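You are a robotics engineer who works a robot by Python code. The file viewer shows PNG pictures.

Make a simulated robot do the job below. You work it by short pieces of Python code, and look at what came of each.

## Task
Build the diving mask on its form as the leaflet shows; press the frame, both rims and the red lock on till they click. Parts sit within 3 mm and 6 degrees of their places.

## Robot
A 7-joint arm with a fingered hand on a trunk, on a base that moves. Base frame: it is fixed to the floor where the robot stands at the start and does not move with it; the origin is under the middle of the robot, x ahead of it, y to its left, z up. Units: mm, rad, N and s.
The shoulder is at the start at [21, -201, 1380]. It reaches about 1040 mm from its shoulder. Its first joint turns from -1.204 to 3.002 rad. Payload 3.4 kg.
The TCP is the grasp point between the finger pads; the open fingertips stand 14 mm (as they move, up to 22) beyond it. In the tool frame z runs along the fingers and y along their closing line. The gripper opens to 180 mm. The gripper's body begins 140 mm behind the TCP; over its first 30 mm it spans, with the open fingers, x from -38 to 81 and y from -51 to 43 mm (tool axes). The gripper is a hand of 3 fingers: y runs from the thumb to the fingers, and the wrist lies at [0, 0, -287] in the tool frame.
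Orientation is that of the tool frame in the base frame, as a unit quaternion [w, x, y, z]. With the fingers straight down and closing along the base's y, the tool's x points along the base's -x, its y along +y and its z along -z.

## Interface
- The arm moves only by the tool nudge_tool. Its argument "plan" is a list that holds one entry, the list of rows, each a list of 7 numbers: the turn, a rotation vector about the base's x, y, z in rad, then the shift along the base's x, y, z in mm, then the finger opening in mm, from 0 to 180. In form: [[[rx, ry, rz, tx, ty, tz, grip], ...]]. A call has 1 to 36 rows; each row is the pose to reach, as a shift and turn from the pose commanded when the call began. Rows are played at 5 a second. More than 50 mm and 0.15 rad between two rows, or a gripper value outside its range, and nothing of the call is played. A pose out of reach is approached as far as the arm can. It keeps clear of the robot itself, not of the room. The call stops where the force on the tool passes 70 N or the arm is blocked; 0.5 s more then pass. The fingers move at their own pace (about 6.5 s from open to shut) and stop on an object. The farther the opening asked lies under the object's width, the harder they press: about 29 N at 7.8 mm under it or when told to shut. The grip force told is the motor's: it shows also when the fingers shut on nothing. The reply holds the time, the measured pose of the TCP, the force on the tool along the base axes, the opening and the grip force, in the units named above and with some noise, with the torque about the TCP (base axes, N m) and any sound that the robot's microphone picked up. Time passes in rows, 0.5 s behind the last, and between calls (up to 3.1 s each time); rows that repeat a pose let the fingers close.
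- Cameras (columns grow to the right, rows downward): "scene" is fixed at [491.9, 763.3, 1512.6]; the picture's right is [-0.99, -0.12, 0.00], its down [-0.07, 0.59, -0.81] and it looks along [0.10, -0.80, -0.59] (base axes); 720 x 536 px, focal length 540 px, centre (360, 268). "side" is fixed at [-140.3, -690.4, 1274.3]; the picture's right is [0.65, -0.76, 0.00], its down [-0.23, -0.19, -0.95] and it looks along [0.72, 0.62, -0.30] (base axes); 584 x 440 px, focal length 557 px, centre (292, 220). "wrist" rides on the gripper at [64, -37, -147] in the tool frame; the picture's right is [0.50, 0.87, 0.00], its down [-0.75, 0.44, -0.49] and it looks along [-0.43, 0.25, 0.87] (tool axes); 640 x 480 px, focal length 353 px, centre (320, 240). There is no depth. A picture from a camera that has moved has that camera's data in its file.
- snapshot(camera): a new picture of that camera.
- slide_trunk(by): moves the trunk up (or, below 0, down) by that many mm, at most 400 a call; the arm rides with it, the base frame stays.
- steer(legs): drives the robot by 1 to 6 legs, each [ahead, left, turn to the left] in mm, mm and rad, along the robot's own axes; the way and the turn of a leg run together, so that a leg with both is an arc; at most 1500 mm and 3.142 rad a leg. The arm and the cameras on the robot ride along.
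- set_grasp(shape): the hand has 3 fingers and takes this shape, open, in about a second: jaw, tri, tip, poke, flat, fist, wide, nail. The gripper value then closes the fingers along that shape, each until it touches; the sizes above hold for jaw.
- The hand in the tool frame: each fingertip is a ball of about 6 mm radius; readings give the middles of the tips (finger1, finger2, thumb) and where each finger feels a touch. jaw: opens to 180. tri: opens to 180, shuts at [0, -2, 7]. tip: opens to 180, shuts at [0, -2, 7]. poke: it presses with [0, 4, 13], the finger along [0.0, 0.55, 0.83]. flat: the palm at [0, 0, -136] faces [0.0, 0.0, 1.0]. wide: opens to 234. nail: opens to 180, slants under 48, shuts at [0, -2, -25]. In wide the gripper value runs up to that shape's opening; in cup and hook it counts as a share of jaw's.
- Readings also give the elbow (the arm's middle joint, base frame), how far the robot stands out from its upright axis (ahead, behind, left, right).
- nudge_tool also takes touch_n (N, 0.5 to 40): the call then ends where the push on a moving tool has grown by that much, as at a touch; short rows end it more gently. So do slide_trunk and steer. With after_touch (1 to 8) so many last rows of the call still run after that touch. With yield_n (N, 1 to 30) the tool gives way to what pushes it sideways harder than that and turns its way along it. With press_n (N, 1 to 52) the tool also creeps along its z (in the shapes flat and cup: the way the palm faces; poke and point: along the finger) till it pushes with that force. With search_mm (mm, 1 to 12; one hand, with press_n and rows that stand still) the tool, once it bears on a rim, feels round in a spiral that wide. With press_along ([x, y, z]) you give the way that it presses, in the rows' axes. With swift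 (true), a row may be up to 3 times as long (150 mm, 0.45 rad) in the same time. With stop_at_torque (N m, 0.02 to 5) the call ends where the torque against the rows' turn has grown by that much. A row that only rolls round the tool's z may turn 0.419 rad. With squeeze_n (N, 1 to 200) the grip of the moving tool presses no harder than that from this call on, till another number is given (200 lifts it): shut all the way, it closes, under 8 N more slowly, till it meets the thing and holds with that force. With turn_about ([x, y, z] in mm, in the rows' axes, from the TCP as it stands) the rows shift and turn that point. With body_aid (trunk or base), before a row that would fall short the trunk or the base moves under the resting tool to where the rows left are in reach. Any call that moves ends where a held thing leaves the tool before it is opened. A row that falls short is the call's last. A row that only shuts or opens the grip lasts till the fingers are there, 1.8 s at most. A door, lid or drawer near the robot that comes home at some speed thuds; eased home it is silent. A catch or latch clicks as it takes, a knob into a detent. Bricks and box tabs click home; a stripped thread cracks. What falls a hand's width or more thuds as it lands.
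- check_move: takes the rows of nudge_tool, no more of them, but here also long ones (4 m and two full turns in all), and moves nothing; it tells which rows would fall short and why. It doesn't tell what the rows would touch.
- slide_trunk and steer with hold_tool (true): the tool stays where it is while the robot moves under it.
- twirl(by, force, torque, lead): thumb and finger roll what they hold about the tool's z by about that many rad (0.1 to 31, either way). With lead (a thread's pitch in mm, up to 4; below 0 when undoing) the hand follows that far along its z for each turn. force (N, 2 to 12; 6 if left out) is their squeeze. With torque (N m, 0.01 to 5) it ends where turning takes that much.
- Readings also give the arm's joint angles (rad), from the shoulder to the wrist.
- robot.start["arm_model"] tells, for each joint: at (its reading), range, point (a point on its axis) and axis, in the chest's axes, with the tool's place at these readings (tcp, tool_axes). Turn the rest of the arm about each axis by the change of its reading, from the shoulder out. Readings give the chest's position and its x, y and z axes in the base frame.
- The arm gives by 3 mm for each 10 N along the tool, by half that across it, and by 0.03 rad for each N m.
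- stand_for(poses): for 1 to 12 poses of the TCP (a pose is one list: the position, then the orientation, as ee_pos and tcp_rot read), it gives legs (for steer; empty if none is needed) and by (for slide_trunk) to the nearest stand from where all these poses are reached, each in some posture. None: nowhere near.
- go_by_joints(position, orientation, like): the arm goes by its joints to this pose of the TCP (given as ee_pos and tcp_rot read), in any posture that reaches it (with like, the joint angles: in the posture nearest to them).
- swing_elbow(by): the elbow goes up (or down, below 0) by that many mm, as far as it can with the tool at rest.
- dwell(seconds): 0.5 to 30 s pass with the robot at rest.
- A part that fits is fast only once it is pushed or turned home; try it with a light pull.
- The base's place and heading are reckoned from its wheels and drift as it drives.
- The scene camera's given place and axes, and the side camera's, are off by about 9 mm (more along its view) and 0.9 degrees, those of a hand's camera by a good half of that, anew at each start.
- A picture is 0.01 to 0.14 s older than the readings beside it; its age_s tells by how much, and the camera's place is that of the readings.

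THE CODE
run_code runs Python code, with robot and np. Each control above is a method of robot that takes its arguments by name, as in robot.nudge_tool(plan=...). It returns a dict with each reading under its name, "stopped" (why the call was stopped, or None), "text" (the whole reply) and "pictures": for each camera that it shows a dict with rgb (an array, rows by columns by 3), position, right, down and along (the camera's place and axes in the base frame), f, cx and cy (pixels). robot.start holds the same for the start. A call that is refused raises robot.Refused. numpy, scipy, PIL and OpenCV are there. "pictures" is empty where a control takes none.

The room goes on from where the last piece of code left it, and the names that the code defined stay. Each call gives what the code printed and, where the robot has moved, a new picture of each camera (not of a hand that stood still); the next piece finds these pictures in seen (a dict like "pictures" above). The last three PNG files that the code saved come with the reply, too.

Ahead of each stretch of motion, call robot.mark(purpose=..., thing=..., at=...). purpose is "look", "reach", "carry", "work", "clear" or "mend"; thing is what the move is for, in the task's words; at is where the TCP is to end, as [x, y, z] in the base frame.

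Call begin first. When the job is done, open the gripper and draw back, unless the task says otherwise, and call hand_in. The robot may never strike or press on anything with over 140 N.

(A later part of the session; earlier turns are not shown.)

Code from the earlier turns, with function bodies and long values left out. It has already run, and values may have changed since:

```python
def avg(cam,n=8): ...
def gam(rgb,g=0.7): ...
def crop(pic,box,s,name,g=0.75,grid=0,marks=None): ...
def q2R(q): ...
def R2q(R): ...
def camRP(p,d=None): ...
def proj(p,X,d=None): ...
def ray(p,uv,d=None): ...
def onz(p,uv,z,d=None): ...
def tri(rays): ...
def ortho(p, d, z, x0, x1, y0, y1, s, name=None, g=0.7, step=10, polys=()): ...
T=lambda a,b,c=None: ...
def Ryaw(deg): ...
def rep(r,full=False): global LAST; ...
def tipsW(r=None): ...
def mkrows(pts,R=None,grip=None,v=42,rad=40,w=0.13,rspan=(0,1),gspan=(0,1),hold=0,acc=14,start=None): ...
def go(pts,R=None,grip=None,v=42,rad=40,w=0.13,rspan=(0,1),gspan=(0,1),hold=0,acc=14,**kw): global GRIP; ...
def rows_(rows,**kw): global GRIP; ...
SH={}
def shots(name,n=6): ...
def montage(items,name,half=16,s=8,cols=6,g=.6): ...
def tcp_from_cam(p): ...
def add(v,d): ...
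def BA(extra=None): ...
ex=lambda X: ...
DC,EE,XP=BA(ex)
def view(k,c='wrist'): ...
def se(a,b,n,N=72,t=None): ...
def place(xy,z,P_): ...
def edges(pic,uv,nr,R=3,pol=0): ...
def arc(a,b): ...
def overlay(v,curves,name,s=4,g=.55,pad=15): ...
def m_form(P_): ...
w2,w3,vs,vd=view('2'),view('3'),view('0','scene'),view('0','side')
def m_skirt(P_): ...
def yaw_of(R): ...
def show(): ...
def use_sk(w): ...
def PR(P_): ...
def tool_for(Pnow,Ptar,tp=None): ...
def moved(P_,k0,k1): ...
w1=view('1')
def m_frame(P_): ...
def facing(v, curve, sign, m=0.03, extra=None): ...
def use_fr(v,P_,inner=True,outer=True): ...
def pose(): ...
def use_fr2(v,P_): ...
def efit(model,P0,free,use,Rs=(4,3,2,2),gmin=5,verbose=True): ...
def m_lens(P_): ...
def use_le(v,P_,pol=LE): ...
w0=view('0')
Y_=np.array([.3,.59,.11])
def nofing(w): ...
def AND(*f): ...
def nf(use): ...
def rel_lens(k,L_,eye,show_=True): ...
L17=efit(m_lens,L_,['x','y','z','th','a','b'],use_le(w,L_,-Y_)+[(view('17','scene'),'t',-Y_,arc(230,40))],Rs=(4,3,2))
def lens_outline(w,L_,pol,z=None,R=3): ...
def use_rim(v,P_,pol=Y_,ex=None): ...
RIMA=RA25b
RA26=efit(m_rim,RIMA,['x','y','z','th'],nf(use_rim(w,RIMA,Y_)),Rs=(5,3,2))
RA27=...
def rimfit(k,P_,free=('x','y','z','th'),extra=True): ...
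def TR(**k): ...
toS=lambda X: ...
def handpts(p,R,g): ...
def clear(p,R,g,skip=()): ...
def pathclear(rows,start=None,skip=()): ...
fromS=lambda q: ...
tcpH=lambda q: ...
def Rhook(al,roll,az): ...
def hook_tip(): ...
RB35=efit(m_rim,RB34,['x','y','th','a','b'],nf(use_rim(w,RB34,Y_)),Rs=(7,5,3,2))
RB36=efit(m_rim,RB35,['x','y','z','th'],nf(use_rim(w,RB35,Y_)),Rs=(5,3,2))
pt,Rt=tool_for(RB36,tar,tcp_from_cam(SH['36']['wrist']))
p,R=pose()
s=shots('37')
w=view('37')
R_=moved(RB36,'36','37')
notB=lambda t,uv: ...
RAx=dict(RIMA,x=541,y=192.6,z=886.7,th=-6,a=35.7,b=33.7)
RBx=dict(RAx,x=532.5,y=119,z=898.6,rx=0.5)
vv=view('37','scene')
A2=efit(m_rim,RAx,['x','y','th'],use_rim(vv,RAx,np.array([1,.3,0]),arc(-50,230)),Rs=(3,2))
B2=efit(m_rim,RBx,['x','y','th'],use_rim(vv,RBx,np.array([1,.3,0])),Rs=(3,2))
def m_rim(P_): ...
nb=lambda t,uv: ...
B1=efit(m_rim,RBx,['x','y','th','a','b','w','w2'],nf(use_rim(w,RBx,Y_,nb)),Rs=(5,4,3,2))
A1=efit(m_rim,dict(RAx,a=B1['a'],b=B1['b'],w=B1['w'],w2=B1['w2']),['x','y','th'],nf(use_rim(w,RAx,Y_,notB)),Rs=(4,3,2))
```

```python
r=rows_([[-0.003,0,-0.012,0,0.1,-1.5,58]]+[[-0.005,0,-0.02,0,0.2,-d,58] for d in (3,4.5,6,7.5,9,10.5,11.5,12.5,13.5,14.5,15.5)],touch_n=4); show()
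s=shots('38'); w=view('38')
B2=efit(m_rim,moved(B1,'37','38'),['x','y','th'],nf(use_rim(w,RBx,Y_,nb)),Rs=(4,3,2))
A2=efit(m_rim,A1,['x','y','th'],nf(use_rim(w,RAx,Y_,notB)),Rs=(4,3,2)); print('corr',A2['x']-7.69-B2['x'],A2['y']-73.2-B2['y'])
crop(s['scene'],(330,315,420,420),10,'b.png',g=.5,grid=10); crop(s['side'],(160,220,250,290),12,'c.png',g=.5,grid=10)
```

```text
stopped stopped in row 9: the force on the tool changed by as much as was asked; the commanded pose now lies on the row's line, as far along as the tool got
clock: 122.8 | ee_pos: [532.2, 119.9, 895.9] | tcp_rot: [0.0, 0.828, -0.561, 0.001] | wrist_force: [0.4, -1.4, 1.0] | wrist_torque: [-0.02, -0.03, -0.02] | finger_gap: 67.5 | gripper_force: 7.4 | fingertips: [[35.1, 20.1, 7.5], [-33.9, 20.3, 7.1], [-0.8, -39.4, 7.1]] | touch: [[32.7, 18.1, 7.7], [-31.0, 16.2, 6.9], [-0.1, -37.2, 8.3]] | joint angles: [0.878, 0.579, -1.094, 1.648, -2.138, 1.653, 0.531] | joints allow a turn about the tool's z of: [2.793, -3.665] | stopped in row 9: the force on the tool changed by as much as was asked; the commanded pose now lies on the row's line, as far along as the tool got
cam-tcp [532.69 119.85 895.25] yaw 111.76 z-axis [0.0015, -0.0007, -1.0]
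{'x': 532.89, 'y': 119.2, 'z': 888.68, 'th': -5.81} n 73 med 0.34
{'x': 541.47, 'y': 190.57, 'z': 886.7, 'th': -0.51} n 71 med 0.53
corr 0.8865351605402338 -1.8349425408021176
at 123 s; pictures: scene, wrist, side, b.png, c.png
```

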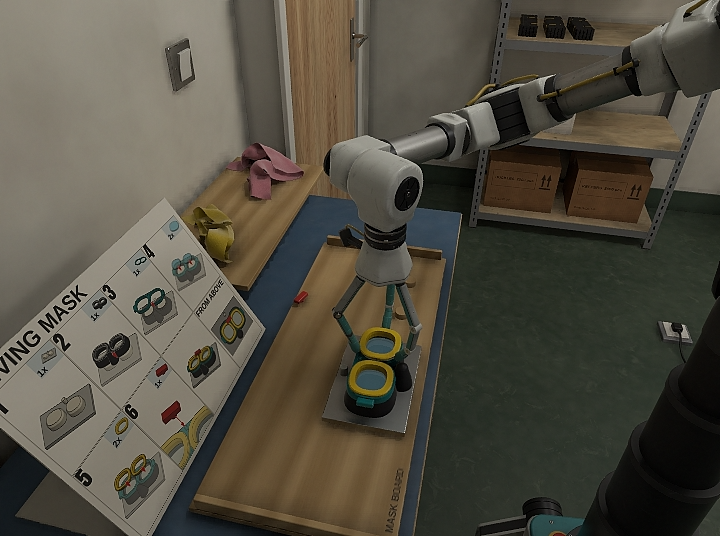

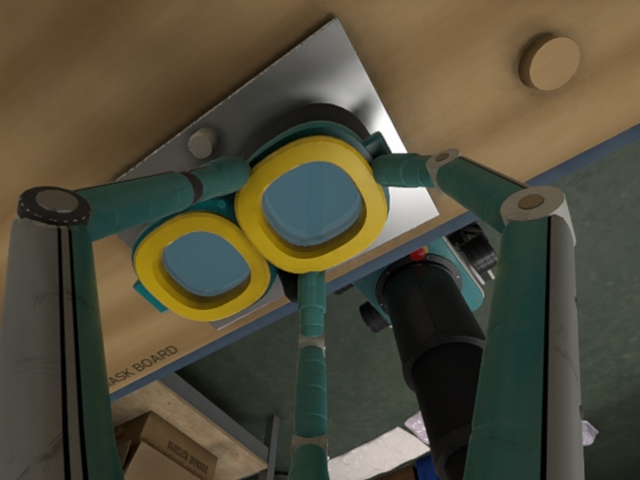

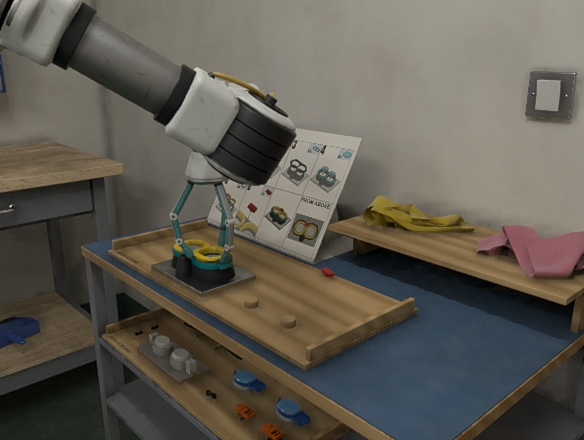

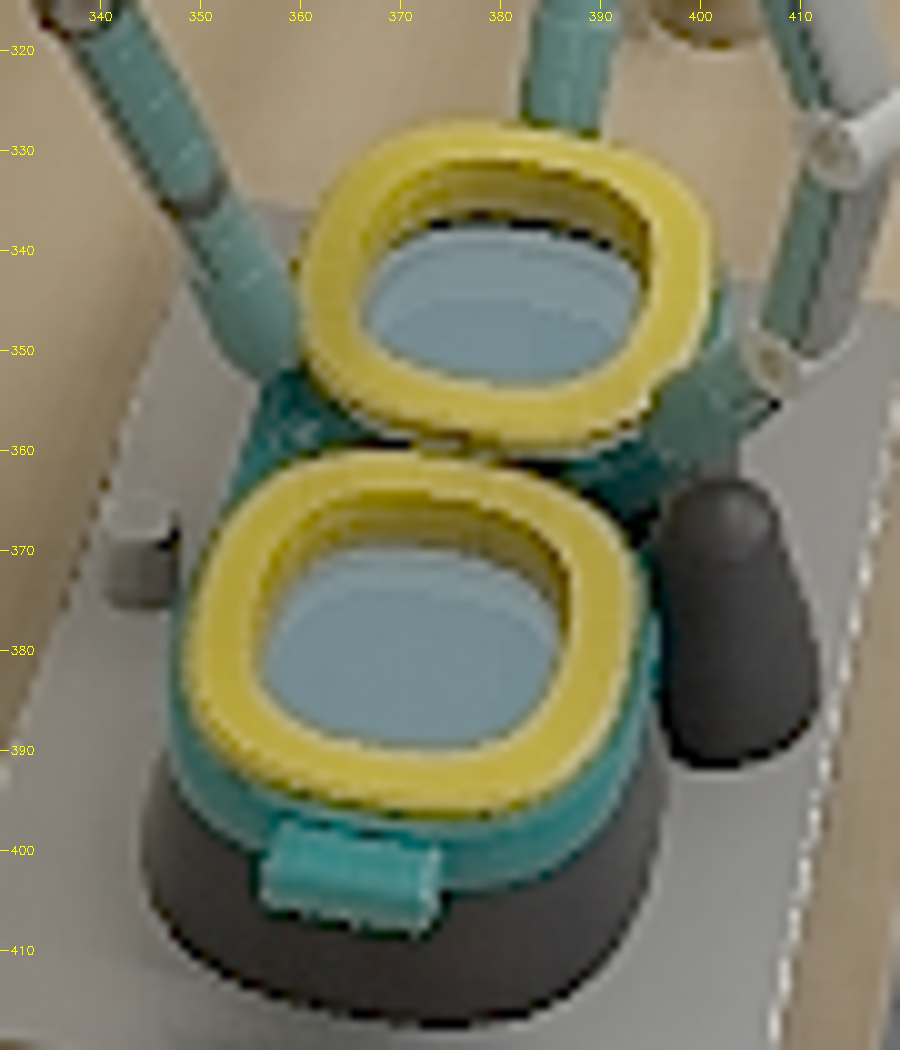

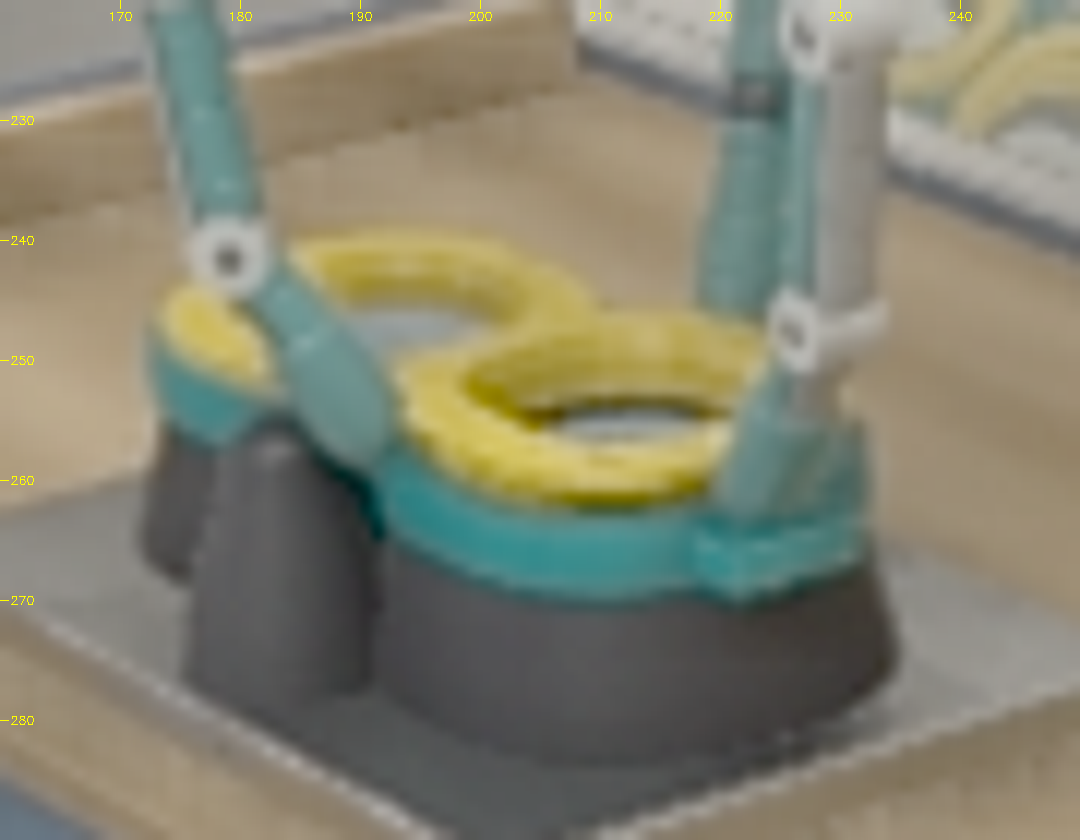

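```python
it=[]
for k in ('29','30','31','36'): it.append((SH[k]['side'],(195,247),k))
for k in ('29','30','31','36'): it.append((SH[k]['scene'],(376,382),k))
montage(it,'a.png',half=22,s=8,cols=4)
YE2=np.array([1,.3,-.3])
for k in ('29','30','31','36','38'):
    vv=view(k,'scene'); v2=view(k,'side'); P_=dict(RAx,x=541.2,y=192,a=36,b=34)
    efit(m_rim,P_,['z'],use_rim(vv,P_,YE2,arc(100,170))+[(vv,'ot',-YE2,arc(230,275))],Rs=(2,2))
```

```text
{'x': 541.2, 'y': 192.0, 'z': 887.57, 'th': -6.0} n 38 med 0.1
{'x': 541.2, 'y': 192.0, 'z': 886.22, 'th': -6.0} n 40 med 0.2
{'x': 541.2, 'y': 192.0, 'z': 886.44, 'th': -6.0} n 40 med 0.19
{'x': 541.2, 'y': 192.0, 'z': 886.44, 'th': -6.0} n 40 med 0.19
{'x': 541.2, 'y': 192.0, 'z': 886.43, 'th': -6.0} n 40 med 0.19
at 123 s; pictures: a.png
```

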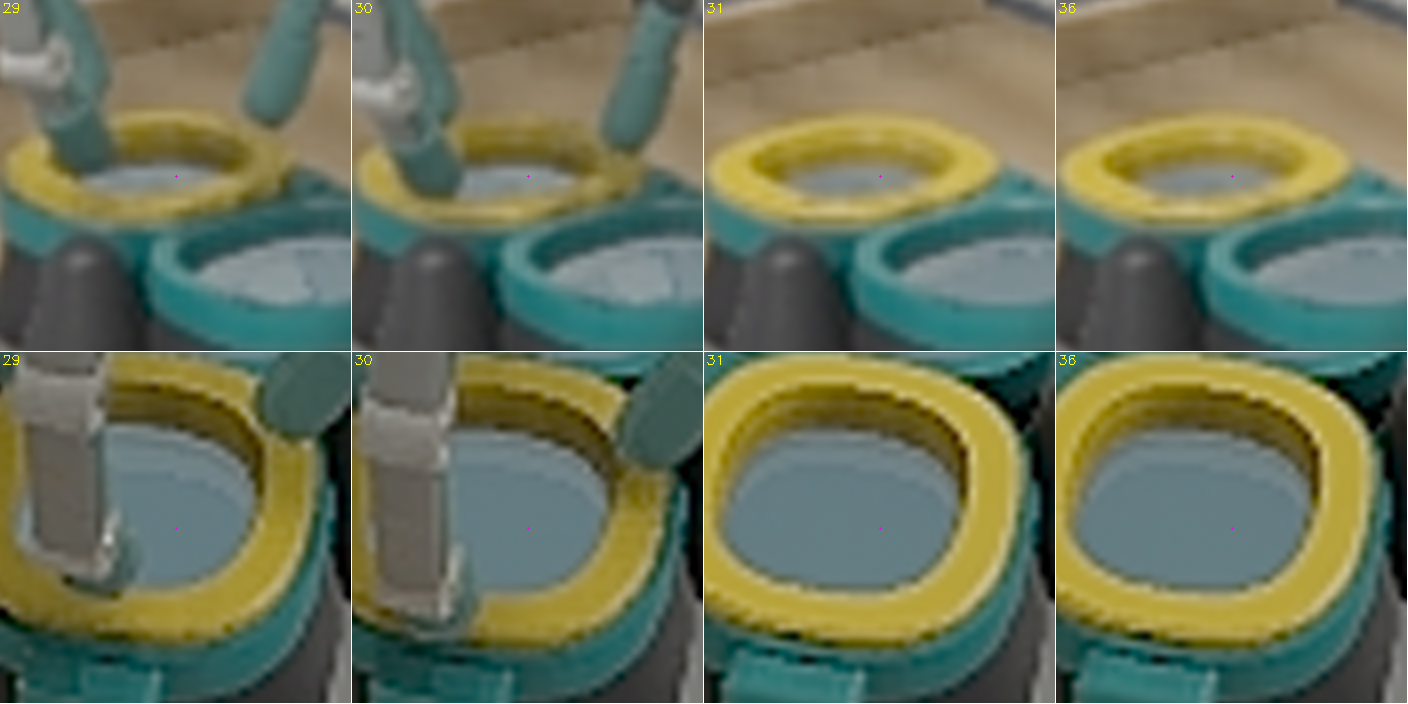

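```python
r=rows_([[0,0,0,0.2,-0.4,0.6,77]])
robot.mark(purpose='work',thing='second rim',at=[533.3,119.4,901])
r=rows_([[0,0,0,0,0,6,77],[0,0,0,0.3,0,11.5,77],[0,0,0,0.3,0,11.5,50]]); show()
s=shots('39'); w=view('39')
def both(k):
    vv=view(k,'scene'); w=view(k); out=[]
    for x,y in ((541.2,192),(533.5,118.8)):
        P_=dict(RAx,x=x,y=y,a=36,b=34,z=887); out.append(efit(m_rim,P_,['x','y','z','th'],use_rim(vv,P_,YE2)+nf(use_rim(w,P_,Y_)),Rs=(4,3,2)))
    return out
A3,B3=both('39')
crop(s['scene'],(330,315,420,420),10,'b.png',g=.5,grid=10); crop(s['side'],(160,220,250,290),12,'c.png',g=.5,grid=10); crop(s['wrist'],(120,90,420,330),4,'a.png',g=.6,grid=10)
```

```text
stopped None
clock: 123.9 | ee_pos: [534.2, 119.1, 895.8] | tcp_rot: [0.0, 0.828, -0.561, -0.001] | wrist_force: [0.1, 0.3, 0.0] | wrist_torque: [0.02, -0.03, 0.0] | finger_gap: 75.7 | gripper_force: 0.0 | fingertips: [[38.8, 21.8, 6.1], [-37.3, 22.1, 6.6], [0.4, -43.4, 7.2]] | joint angles: [0.88, 0.579, -1.094, 1.644, -2.136, 1.653, 0.527] | joints allow a turn about the tool's z of: [2.793, -3.665]
stopped None
clock: 126.2 | ee_pos: [533.8, 119.1, 907.0] | tcp_rot: [0.0, 0.828, -0.561, -0.001] | wrist_force: [-0.7, 0.5, 0.2] | wrist_torque: [0.04, 0.01, -0.02] | finger_gap: 49.2 | gripper_force: 0.1 | fingertips: [[26.7, 14.2, 6.7], [-26.0, 15.6, 6.2], [-0.1, -30.6, 6.9]] | joint angles: [0.894, 0.581, -1.087, 1.66, -2.124, 1.674, 0.536] | joints allow a turn about the tool's z of: [2.793, -3.665]
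cam-tcp [533.67 118.73 906.78] yaw 111.75 z-axis [-0.001, 0.001, -1.0]
{'x': 540.61, 'y': 190.37, 'z': 885.08, 'th': -6.08} n 195 med 0.26
{'x': 532.88, 'y': 117.57, 'z': 886.01, 'th': -7.87} n 168 med 0.4
at 126 s; pictures: scene, wrist, side, b.png, c.png, a.png
```

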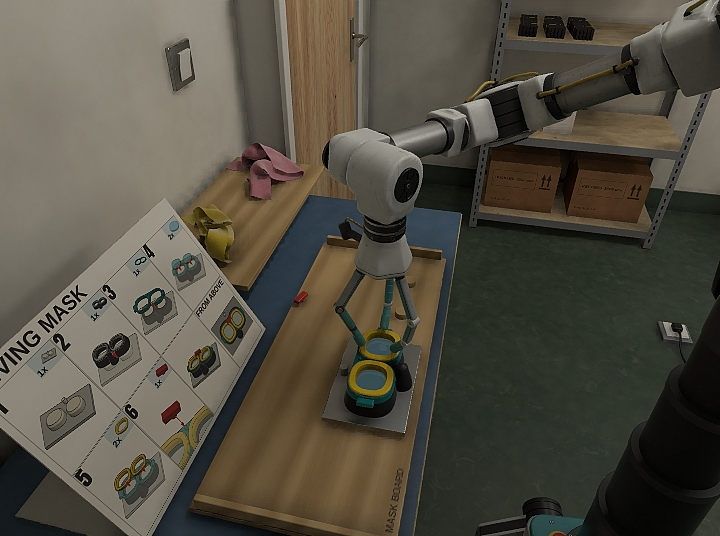

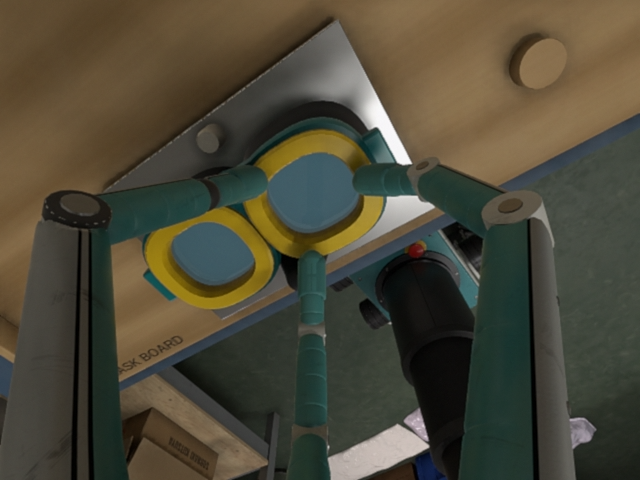

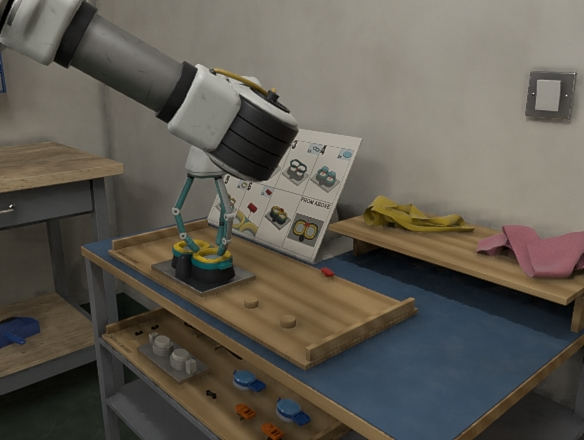

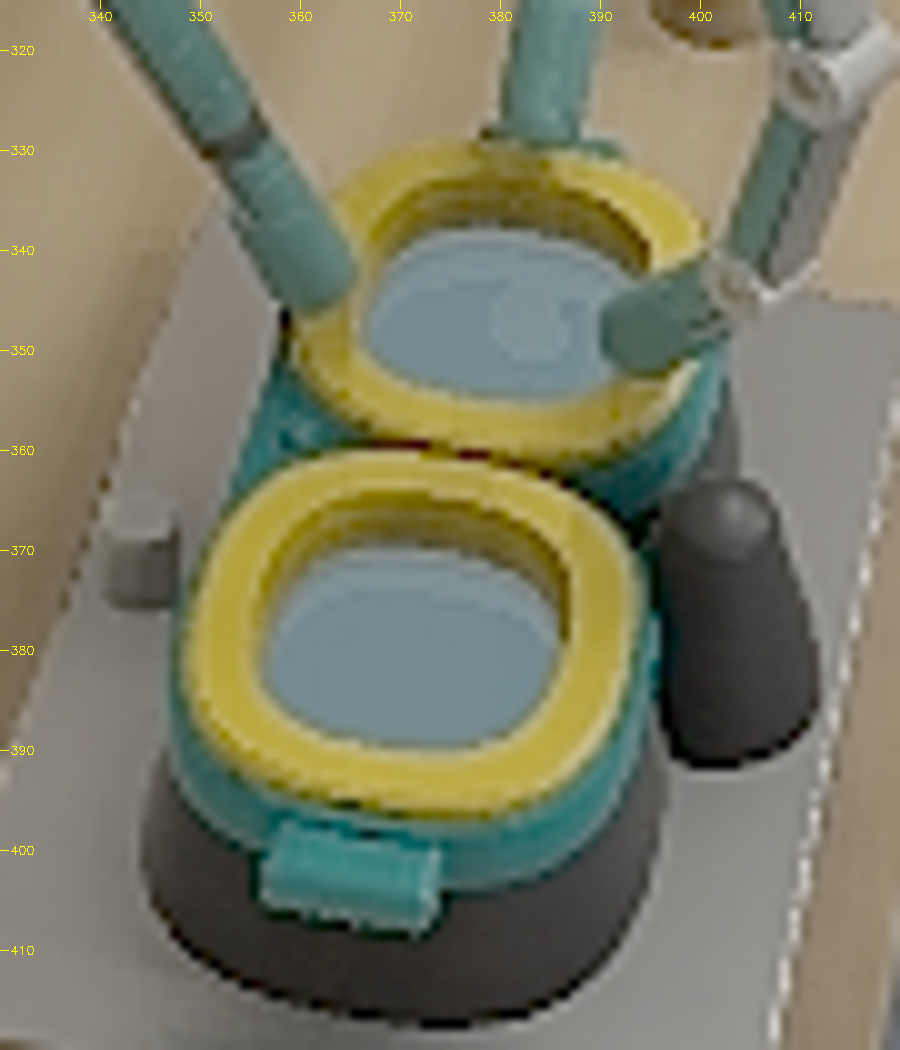

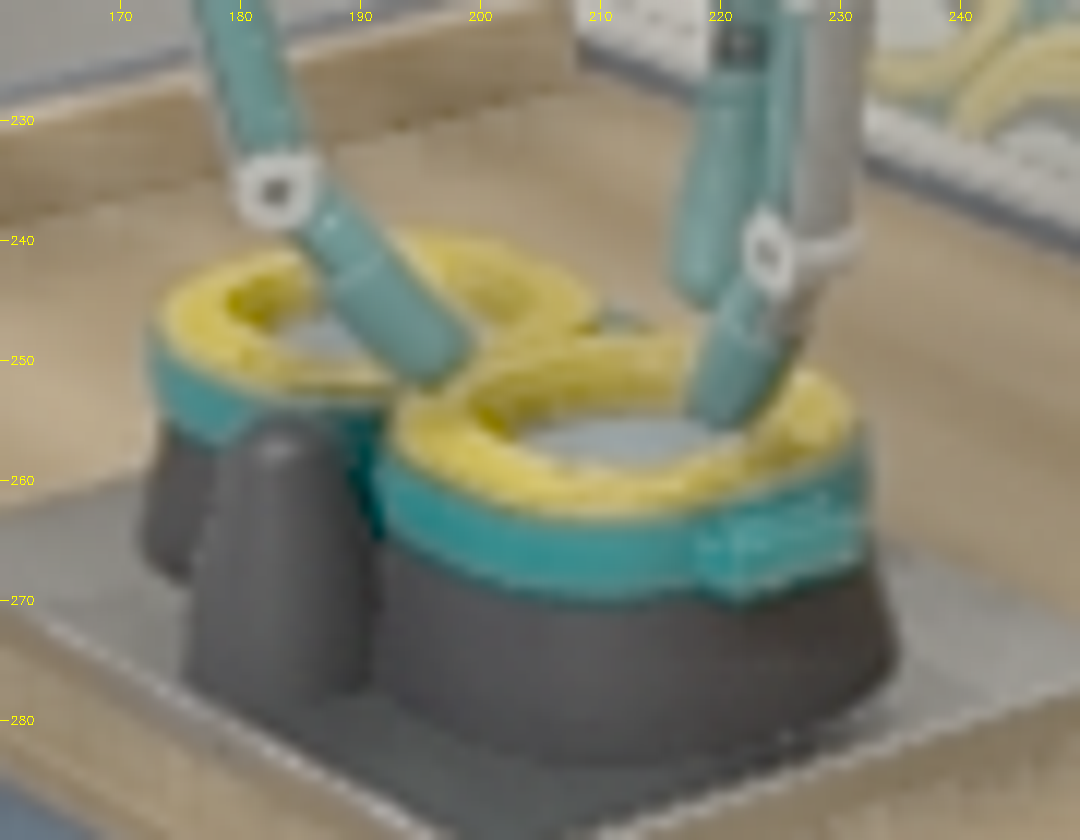

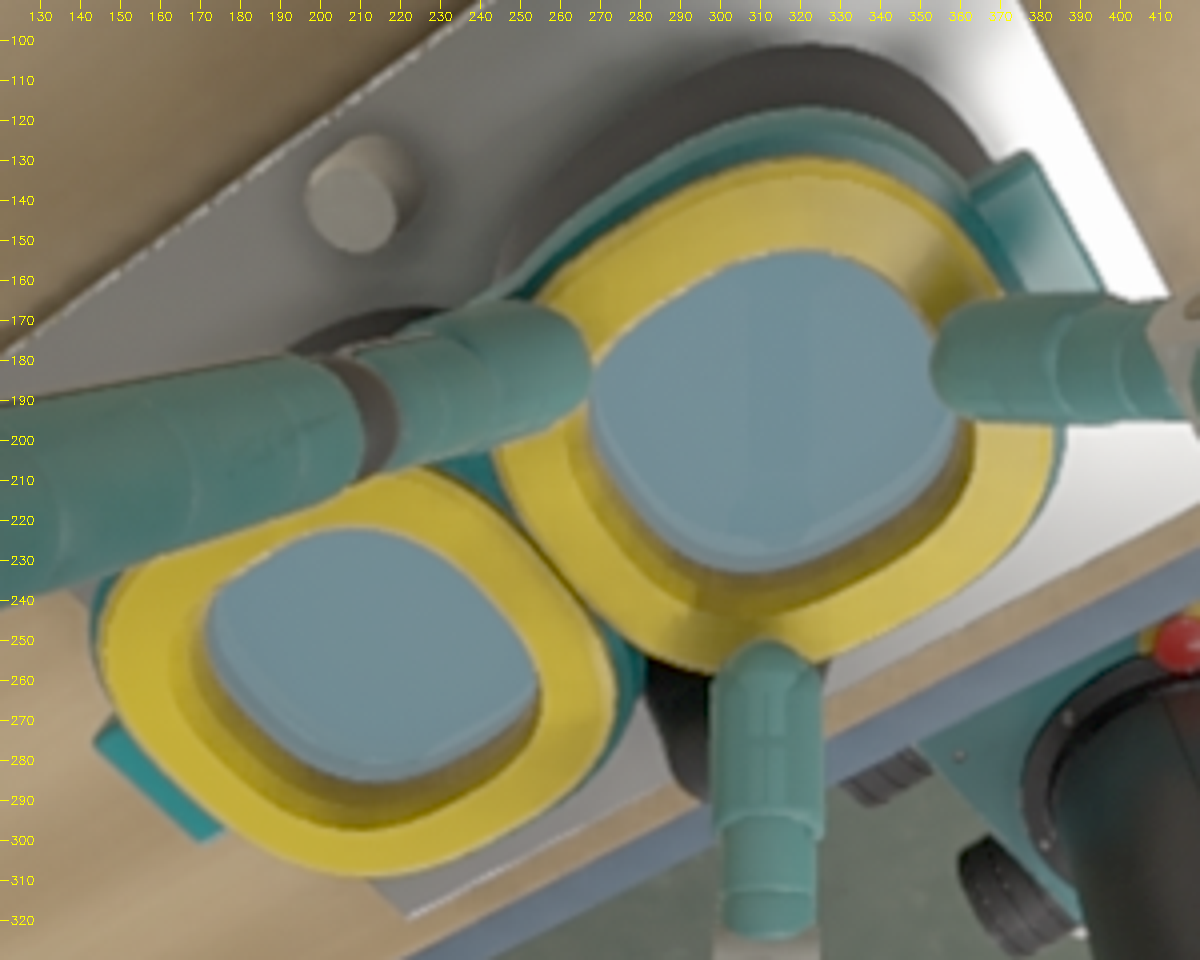

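```python
r=rows_([[0,0,0,-0.5,-0.4,-d,50] for d in (2,3.5,5,6.5,8,9.5,11,12.5,14,15.5,17,18.5,20)],touch_n=18); show()
s=shots('40'); A4,B4=both('40')
it=[(SH[k][c],proj(*[view(k,c)[0],XP['lock'],view(k,c)[1]])[0],k+c) for k,c in (('0','scene'),('0','side'),('1','wrist'),('2','wrist'),('34','wrist'),('35','wrist'))]
montage(it,'a.png',half=22,s=10,cols=3)
crop(SH['3']['wrist'],(0,10,170,170),7,'b.png',g=.6); crop(SH['34']['wrist'],(120,280,210,350),12,'c.png',g=.6)
```

```text
stopped stopped in row 11: the force on the tool changed by as much as was asked; the commanded pose now lies on the row's line, as far along as the tool got
clock: 129.0 | ee_pos: [534.0, 119.2, 900.7] | tcp_rot: [0.0, 0.828, -0.56, 0.0] | wrist_force: [-1.5, -0.8, 4.7] | wrist_torque: [0.02, 0.08, 0.04] | finger_gap: 48.2 | gripper_force: 0.2 | fingertips: [[27.0, 15.9, 8.5], [-27.2, 15.6, 7.5], [0.2, -32.2, 7.4]] | touch: [[28.0, 14.7, 14.9], [-28.0, 14.7, 15.4], -] | joint angles: [0.888, 0.579, -1.091, 1.646, -2.128, 1.663, 0.527] | joints allow a turn about the tool's z of: [2.793, -3.665] | heard: snap | stopped in row 11: the force on the tool changed by as much as was asked; the commanded pose now lies on the row's line, as far along as the tool got
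cam-tcp [534.1  118.85 901.36] yaw 111.79 z-axis [-0.0017, -0.0008, -1.0]
{'x': 540.65, 'y': 191.02, 'z': 885.76, 'th': -5.62} n 219 med 0.25
{'x': 532.77, 'y': 117.99, 'z': 885.4, 'th': -6.92} n 179 med 0.45
at 129 s; pictures: scene, wrist, side, a.png, b.png, c.png
```

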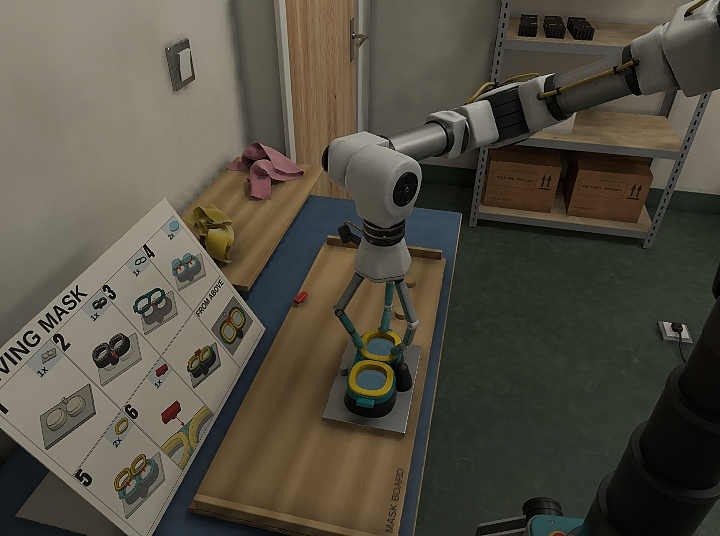

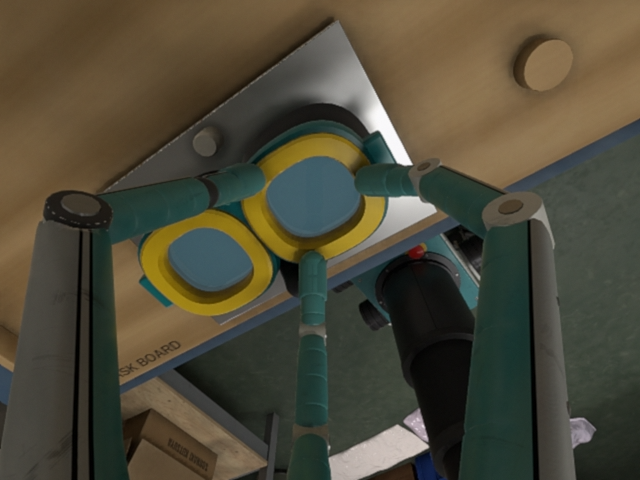

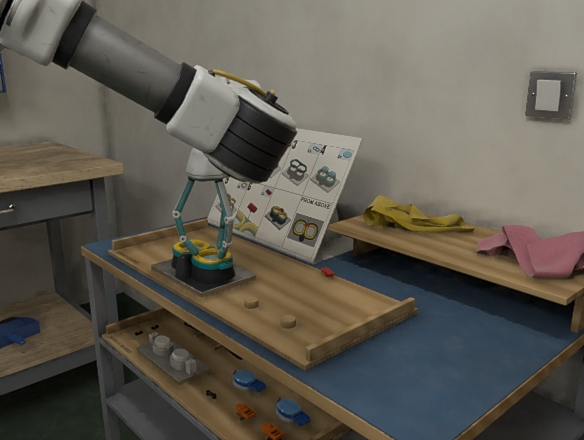

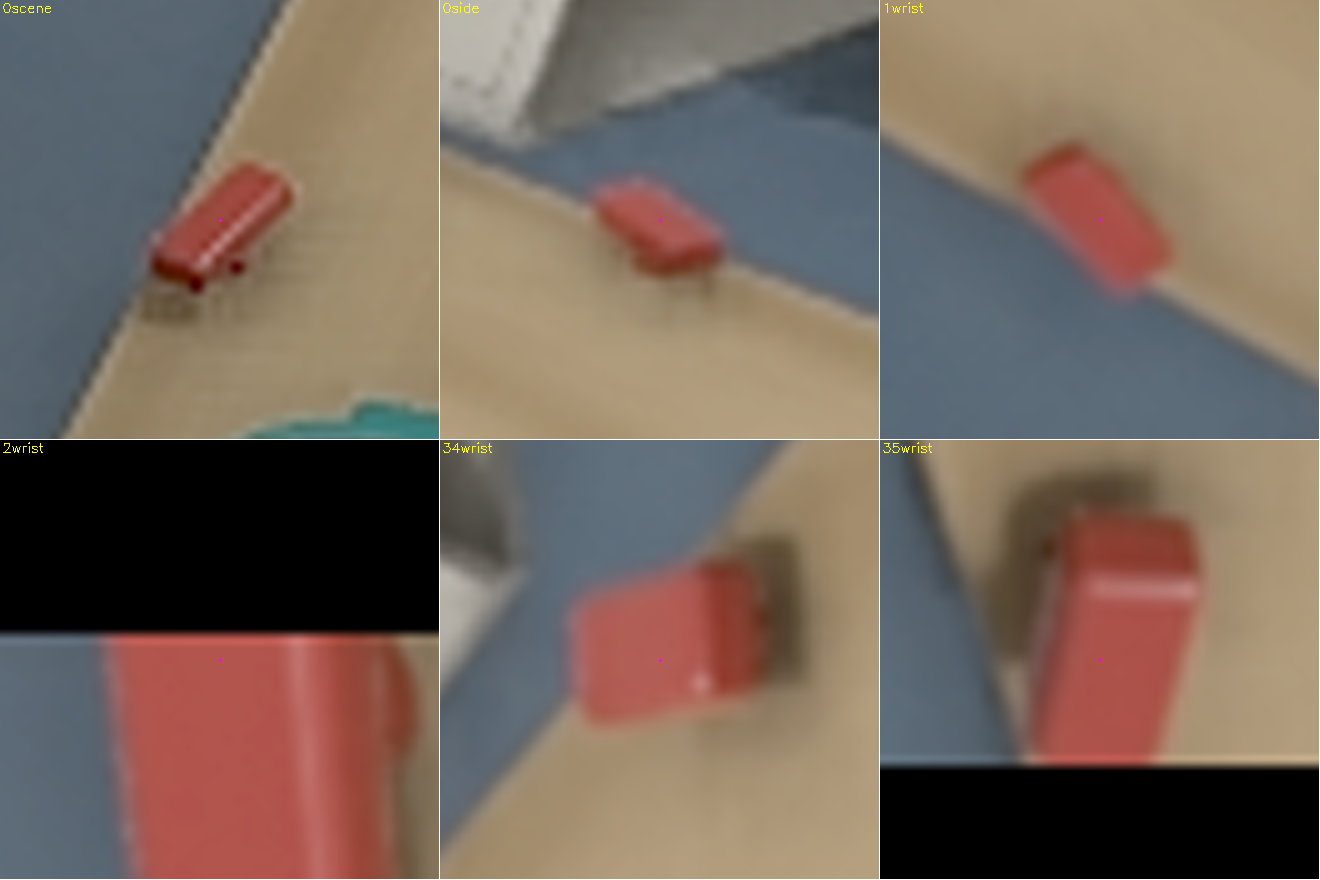

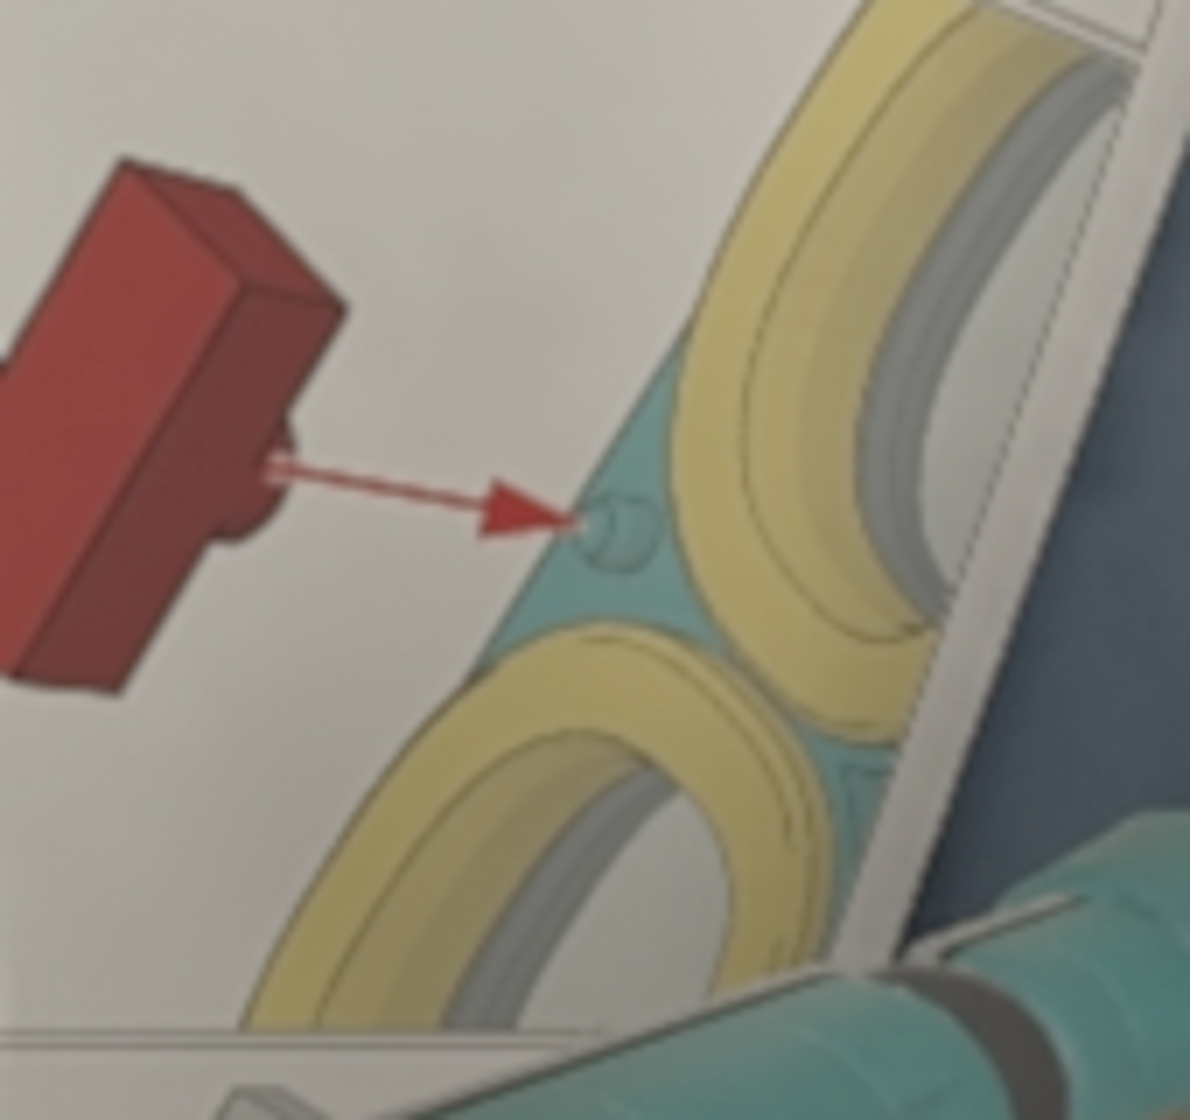

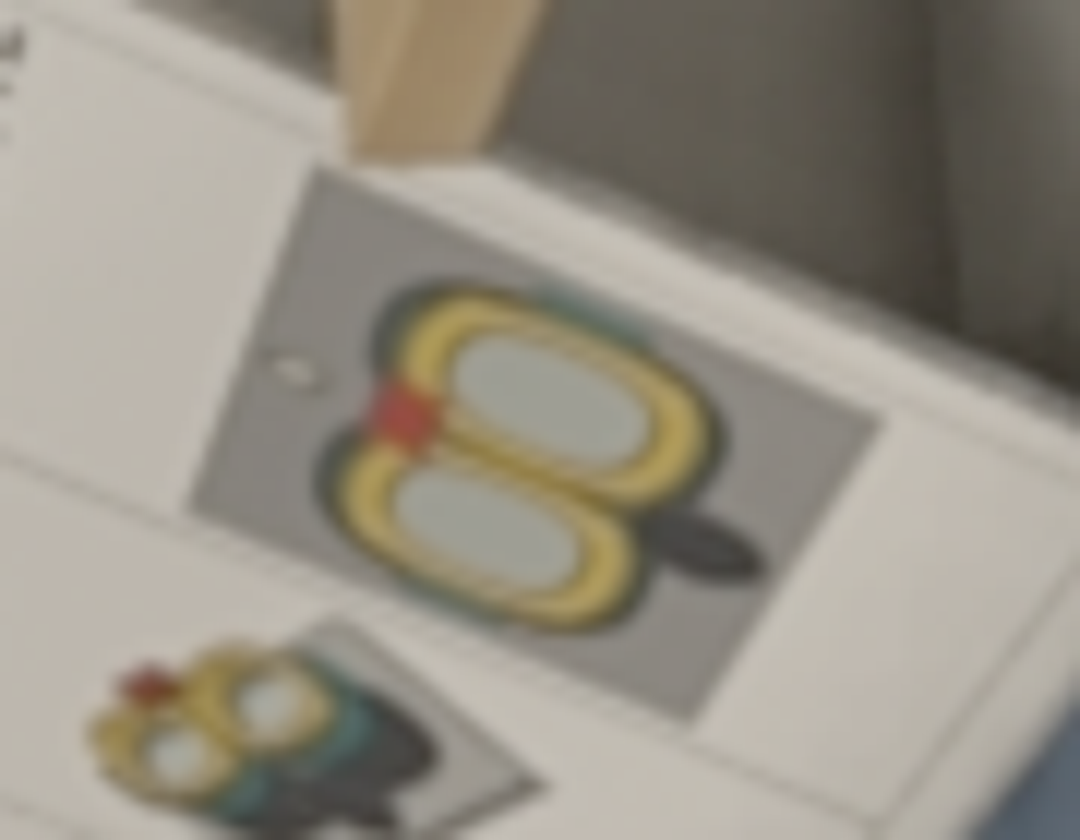

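```python
from scipy.spatial import ConvexHull
def boxpts(P_):
    r=P_['r']; d=np.random.RandomState(0).randn(60,3); d/=np.linalg.norm(d,axis=1)[:,None]
    i=np.arange(160)+.5; ph=np.arccos(1-2*i/160); t=np.pi*(1+5**.5)*i; d=np.c_[np.cos(t)*np.sin(ph),np.sin(t)*np.sin(ph),np.cos(ph)]
    C=np.array([[sx*(P_['b']-r),sy*(P_['a']-r),z] for sx in(-1,1) for sy in(-1,1) for z in(-r,-P_['H']+r)]); X=(C[:,None]+r*d[None]).reshape(-1,3)
    c,R=PR(P_); return X@R.T+c
def boxfit(P0,free,views,Rs=(4,3,2),pol=np.array([-.15,1,.3]),gmin=4,verbose=True):
    P_=dict(P0)
    for R in Rs:
        C=[]
        for v,mk,*pp in views:
            uv=proj(v[0],boxpts(P_),v[1]); h=uv[ConvexHull(uv).vertices]; h=np.vstack([h,h[:1]]); sg=np.diff(h,axis=0); l=np.linalg.norm(sg,axis=1); s_=np.r_[0,np.cumsum(l)]
            t=np.arange(0.5,s_[-1],1.0); i=np.searchsorted(s_,t)-1; q=h[i]+sg[i]*((t-s_[i])/l[i])[:,None]; nr=np.c_[sg[i,1],-sg[i,0]]/l[i,None]
            e,g=edges(v[0],q,nr,R,pp[0] if pp else pol); ok=g>gmin
            if mk: ok&=mk(None,q)
            C.append((v,e[ok],nr[ok]))
        def res(x):
            X=boxpts({**P_,**dict(zip(free,x))}); return np.concatenate([(proj(v[0],X,v[1])@nr.T).max(0)-(e*nr).sum(1) for v,e,nr in C if len(e)])
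        x=np.array([P_.get(f,0) for f in free],float)
        for it in range(6):
            r0=res(x); J=np.array([(res(x+1e-3*e_)-r0)/1e-3 for e_ in np.eye(len(x))]).T; w_=1/(1+(r0/max(.4,1.5*np.median(np.abs(r0))))**2)
            x=x-np.linalg.solve(J.T@(J*w_[:,None])+.05*np.eye(len(x)),J.T@(w_*r0))
        P_.update(zip(free,x))
    if verbose: print({k:round(float(P_[k]),2) for k in dict.fromkeys(['x','y','z','th']+list(free))},'n',len(r0),'med',round(float(np.median(np.abs(r0))),2))
    return P_
def boxcurves(P_):
    a,b=P_['a'],P_['b']; t=np.linspace(-1,1,12)[:-1]; xy=np.vstack([np.c_[b+0*t,a*t],np.c_[-b*t,a+0*t],np.c_[-b+0*t,-a*t],np.c_[b*t,-a+0*t]]); return [place(xy,0,P_),place(xy,-P_['H'],P_)]
LK=dict(x=703,y=-39,z=843,th=-24,a=15,b=7,H=7,r=1.2)
LK=boxfit(LK,['x','y','z','th','a','b','H'],[(v,None) for v in (vs,vd,w0,w1,w2,view('35'))])
g=place(np.array([[0,-6.0]]),0,LK)[0]; g[2]=849; p,R=pose()
wp=[p+[0,0,34],g+[0,0,75],g+[0,0,24]]
print(pathclear(mkrows(wp+[g],Ryaw(LK['th']+120),38,v=26,acc=7,rad=22),skip=('lock',)))
robot.mark(purpose='reach',thing='red lock',at=g.tolist())
go(wp,Ryaw(LK['th']+120),grip=38,v=28,acc=7,rad=22,rspan=(.1,.9),gspan=(.15,.5),hold=2); show()
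s=shots('41'); w=view('41')
LK41=boxfit(LK,['x','y','th','a','b'],[(w,nofing(w))],Rs=(6,4,3,2))
overlay(w,boxcurves(LK41),'a.png',10,pad=25)
```

```text
{'x': 701.92, 'y': -39.0, 'z': 843.62, 'th': -23.25, 'a': 17.09, 'b': 5.75, 'H': 7.09} n 294 med 0.25
{'shelf': (16.5, 'f2l0', 16), 'table': (16.3, 'f0l2', 16), 'board': (4.5, 'f0l2', 16), 'mask': (2.1, 'f2l2', 0)}
rows 17 stopped None
clock: 132.5 | ee_pos: [698.8, -44.2, 872.5] | tcp_rot: [0.0, 0.748, -0.664, 0.0] | wrist_force: [-0.2, 0.2, -0.4] | mean force: [-0.03, 0.13, 0.13] | wrist_torque: [-0.01, 0.04, 0.02] | finger_gap: 37.6 | gripper_force: 0.0 | fingertips: [[21.1, 12.0, 7.3], [-22.1, 11.6, 7.4], [-0.2, -25.2, 7.2]] | joint angles: [1.004, 0.569, -1.005, 0.97, -2.093, 1.482, 0.175] | joints allow a turn about the tool's z of: [2.967, -3.142]
cam-tcp [698.44 -43.46 872.61] yaw 96.84 z-axis [0.0008, 0.0008, -1.0]
{'x': 702.29, 'y': -38.15, 'z': 843.62, 'th': -22.67, 'a': 16.28, 'b': 6.03} n 135 med 0.13
at 133 s; pictures: scene, wrist, side, a.png
```

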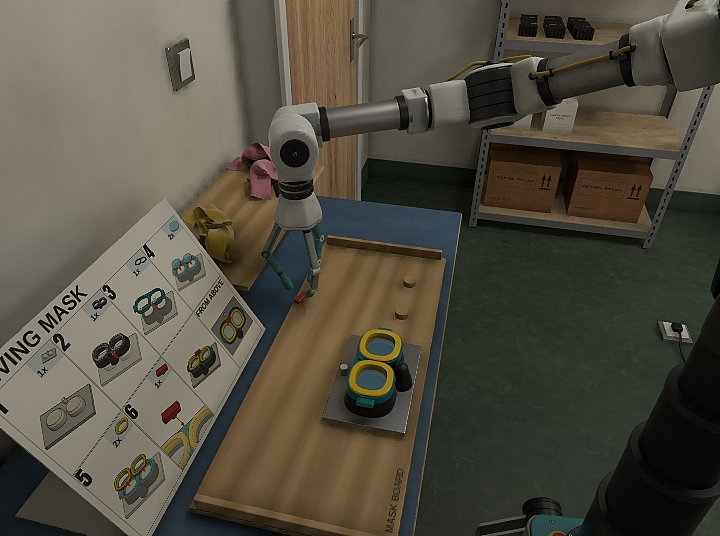

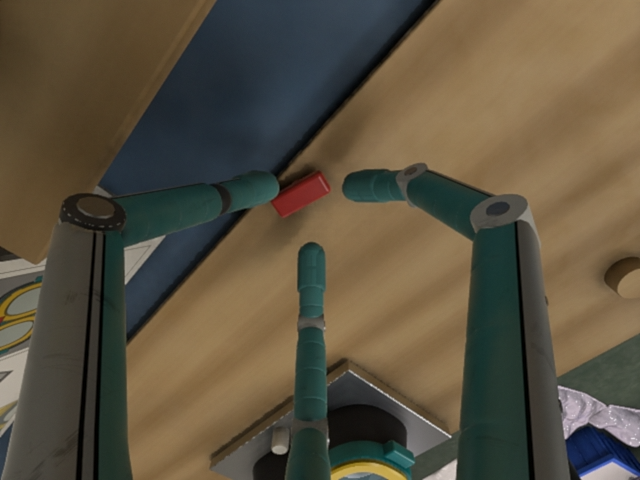

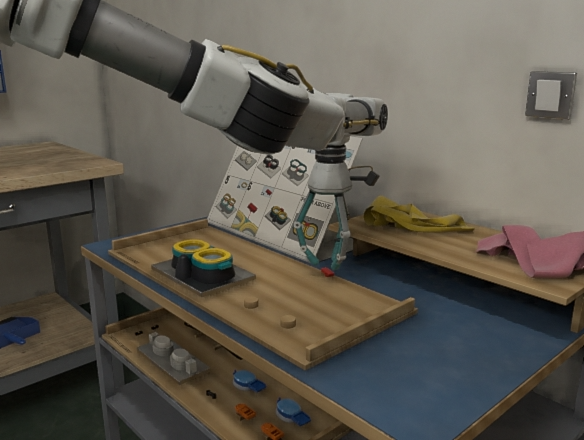

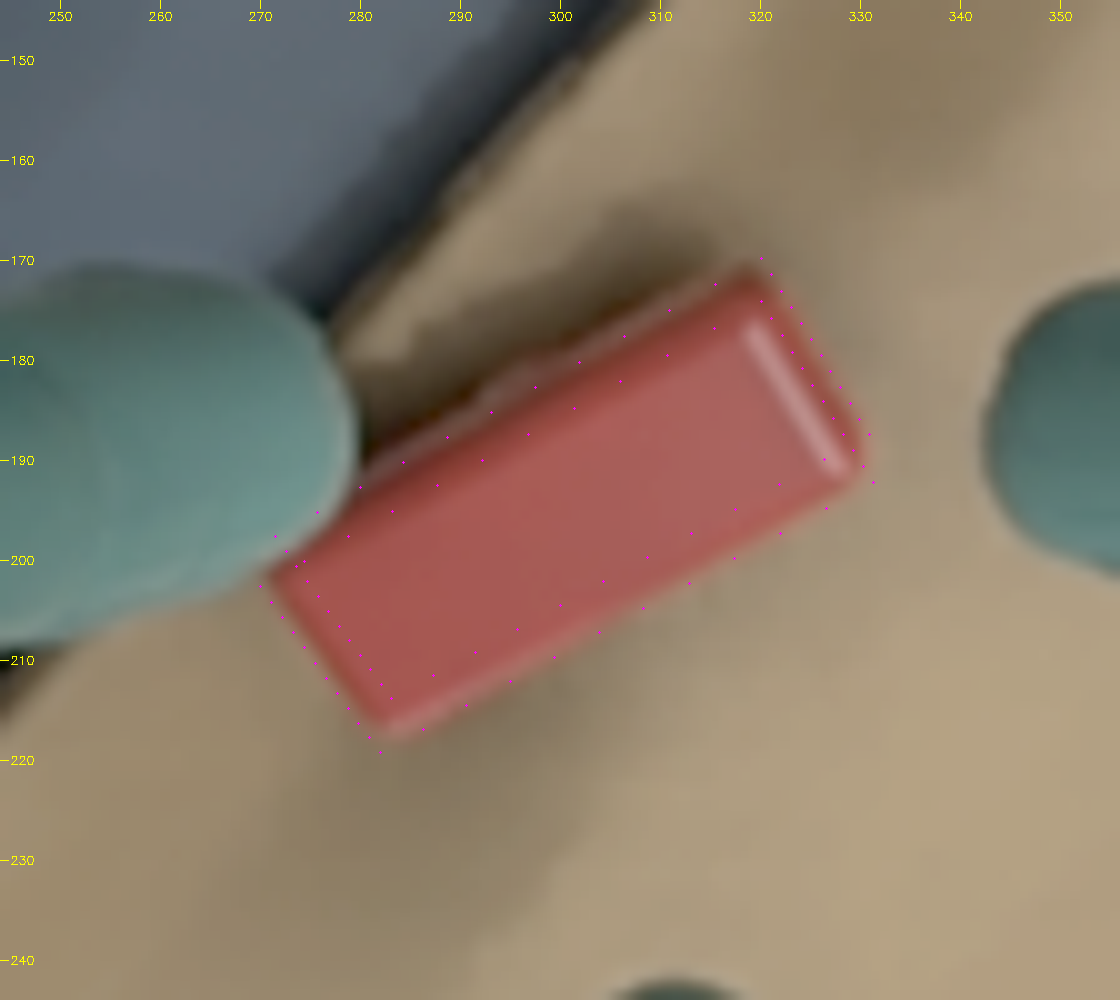

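```python
LKy=boxfit(LK41,['x','y','th'],[(w,AND(nofing(w),lambda t,uv:uv[:,1]>200-(uv[:,0]-270)*0.5),Y_)],Rs=(3,2)) if False else None
LKg=dict(LK41,x=702.45,y=-38.5,th=-22.8)
g=place(np.array([[0,-8.0]]),0,LKg)[0]; g[2]=849.3; print(g)
go([g+[0,0,10],g],Ryaw(LKg['th']+120),grip=28,v=9,acc=4,hold=1); show()
s=shots('42'); w=view('42')
LK42=boxfit(LK41,['x','y','th'],[(w,nofing(w))],Rs=(5,3,2))
pc,Rc=tcp_from_cam(w[0]); e=place(np.array([[0,-8.0]]),0,LK42)[0]-pc; print('err',e)
crop(s['wrist'],(240,160,370,270),9,'a.png',g=.6,grid=10,marks=np.vstack([proj(w[0],c,w[1]) for c in boxcurves(LK42)])); crop(s['side'],(300,245,360,295),16,'b.png',g=.6)
```

```text
[699.35 -45.87 849.3 ]
rows 5 stopped None
clock: 133.8 | ee_pos: [700.4, -46.1, 850.7] | tcp_rot: [0.0, 0.748, -0.664, 0.0] | wrist_force: [0.9, 0.0, 0.3] | wrist_torque: [-0.03, 0.0, 0.0] | finger_gap: 29.0 | gripper_force: 0.1 | fingertips: [[18.1, 10.4, 7.6], [-16.4, 10.1, 7.4], [-0.3, -21.4, 7.5]] | joint angles: [0.988, 0.548, -1.009, 0.918, -2.1, 1.44, 0.148] | joints allow a turn about the tool's z of: [2.967, -3.142]
cam-tcp [699.94 -46.37 850.79] yaw 96.87 z-axis [0.0003, 0.0009, -1.0]
{'x': 702.4, 'y': -40.04, 'z': 843.62, 'th': -21.83} n 165 med 0.31
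err [-0.04 -0.82 -7.25]
at 134 s; pictures: scene, wrist, side, a.png, b.png
```

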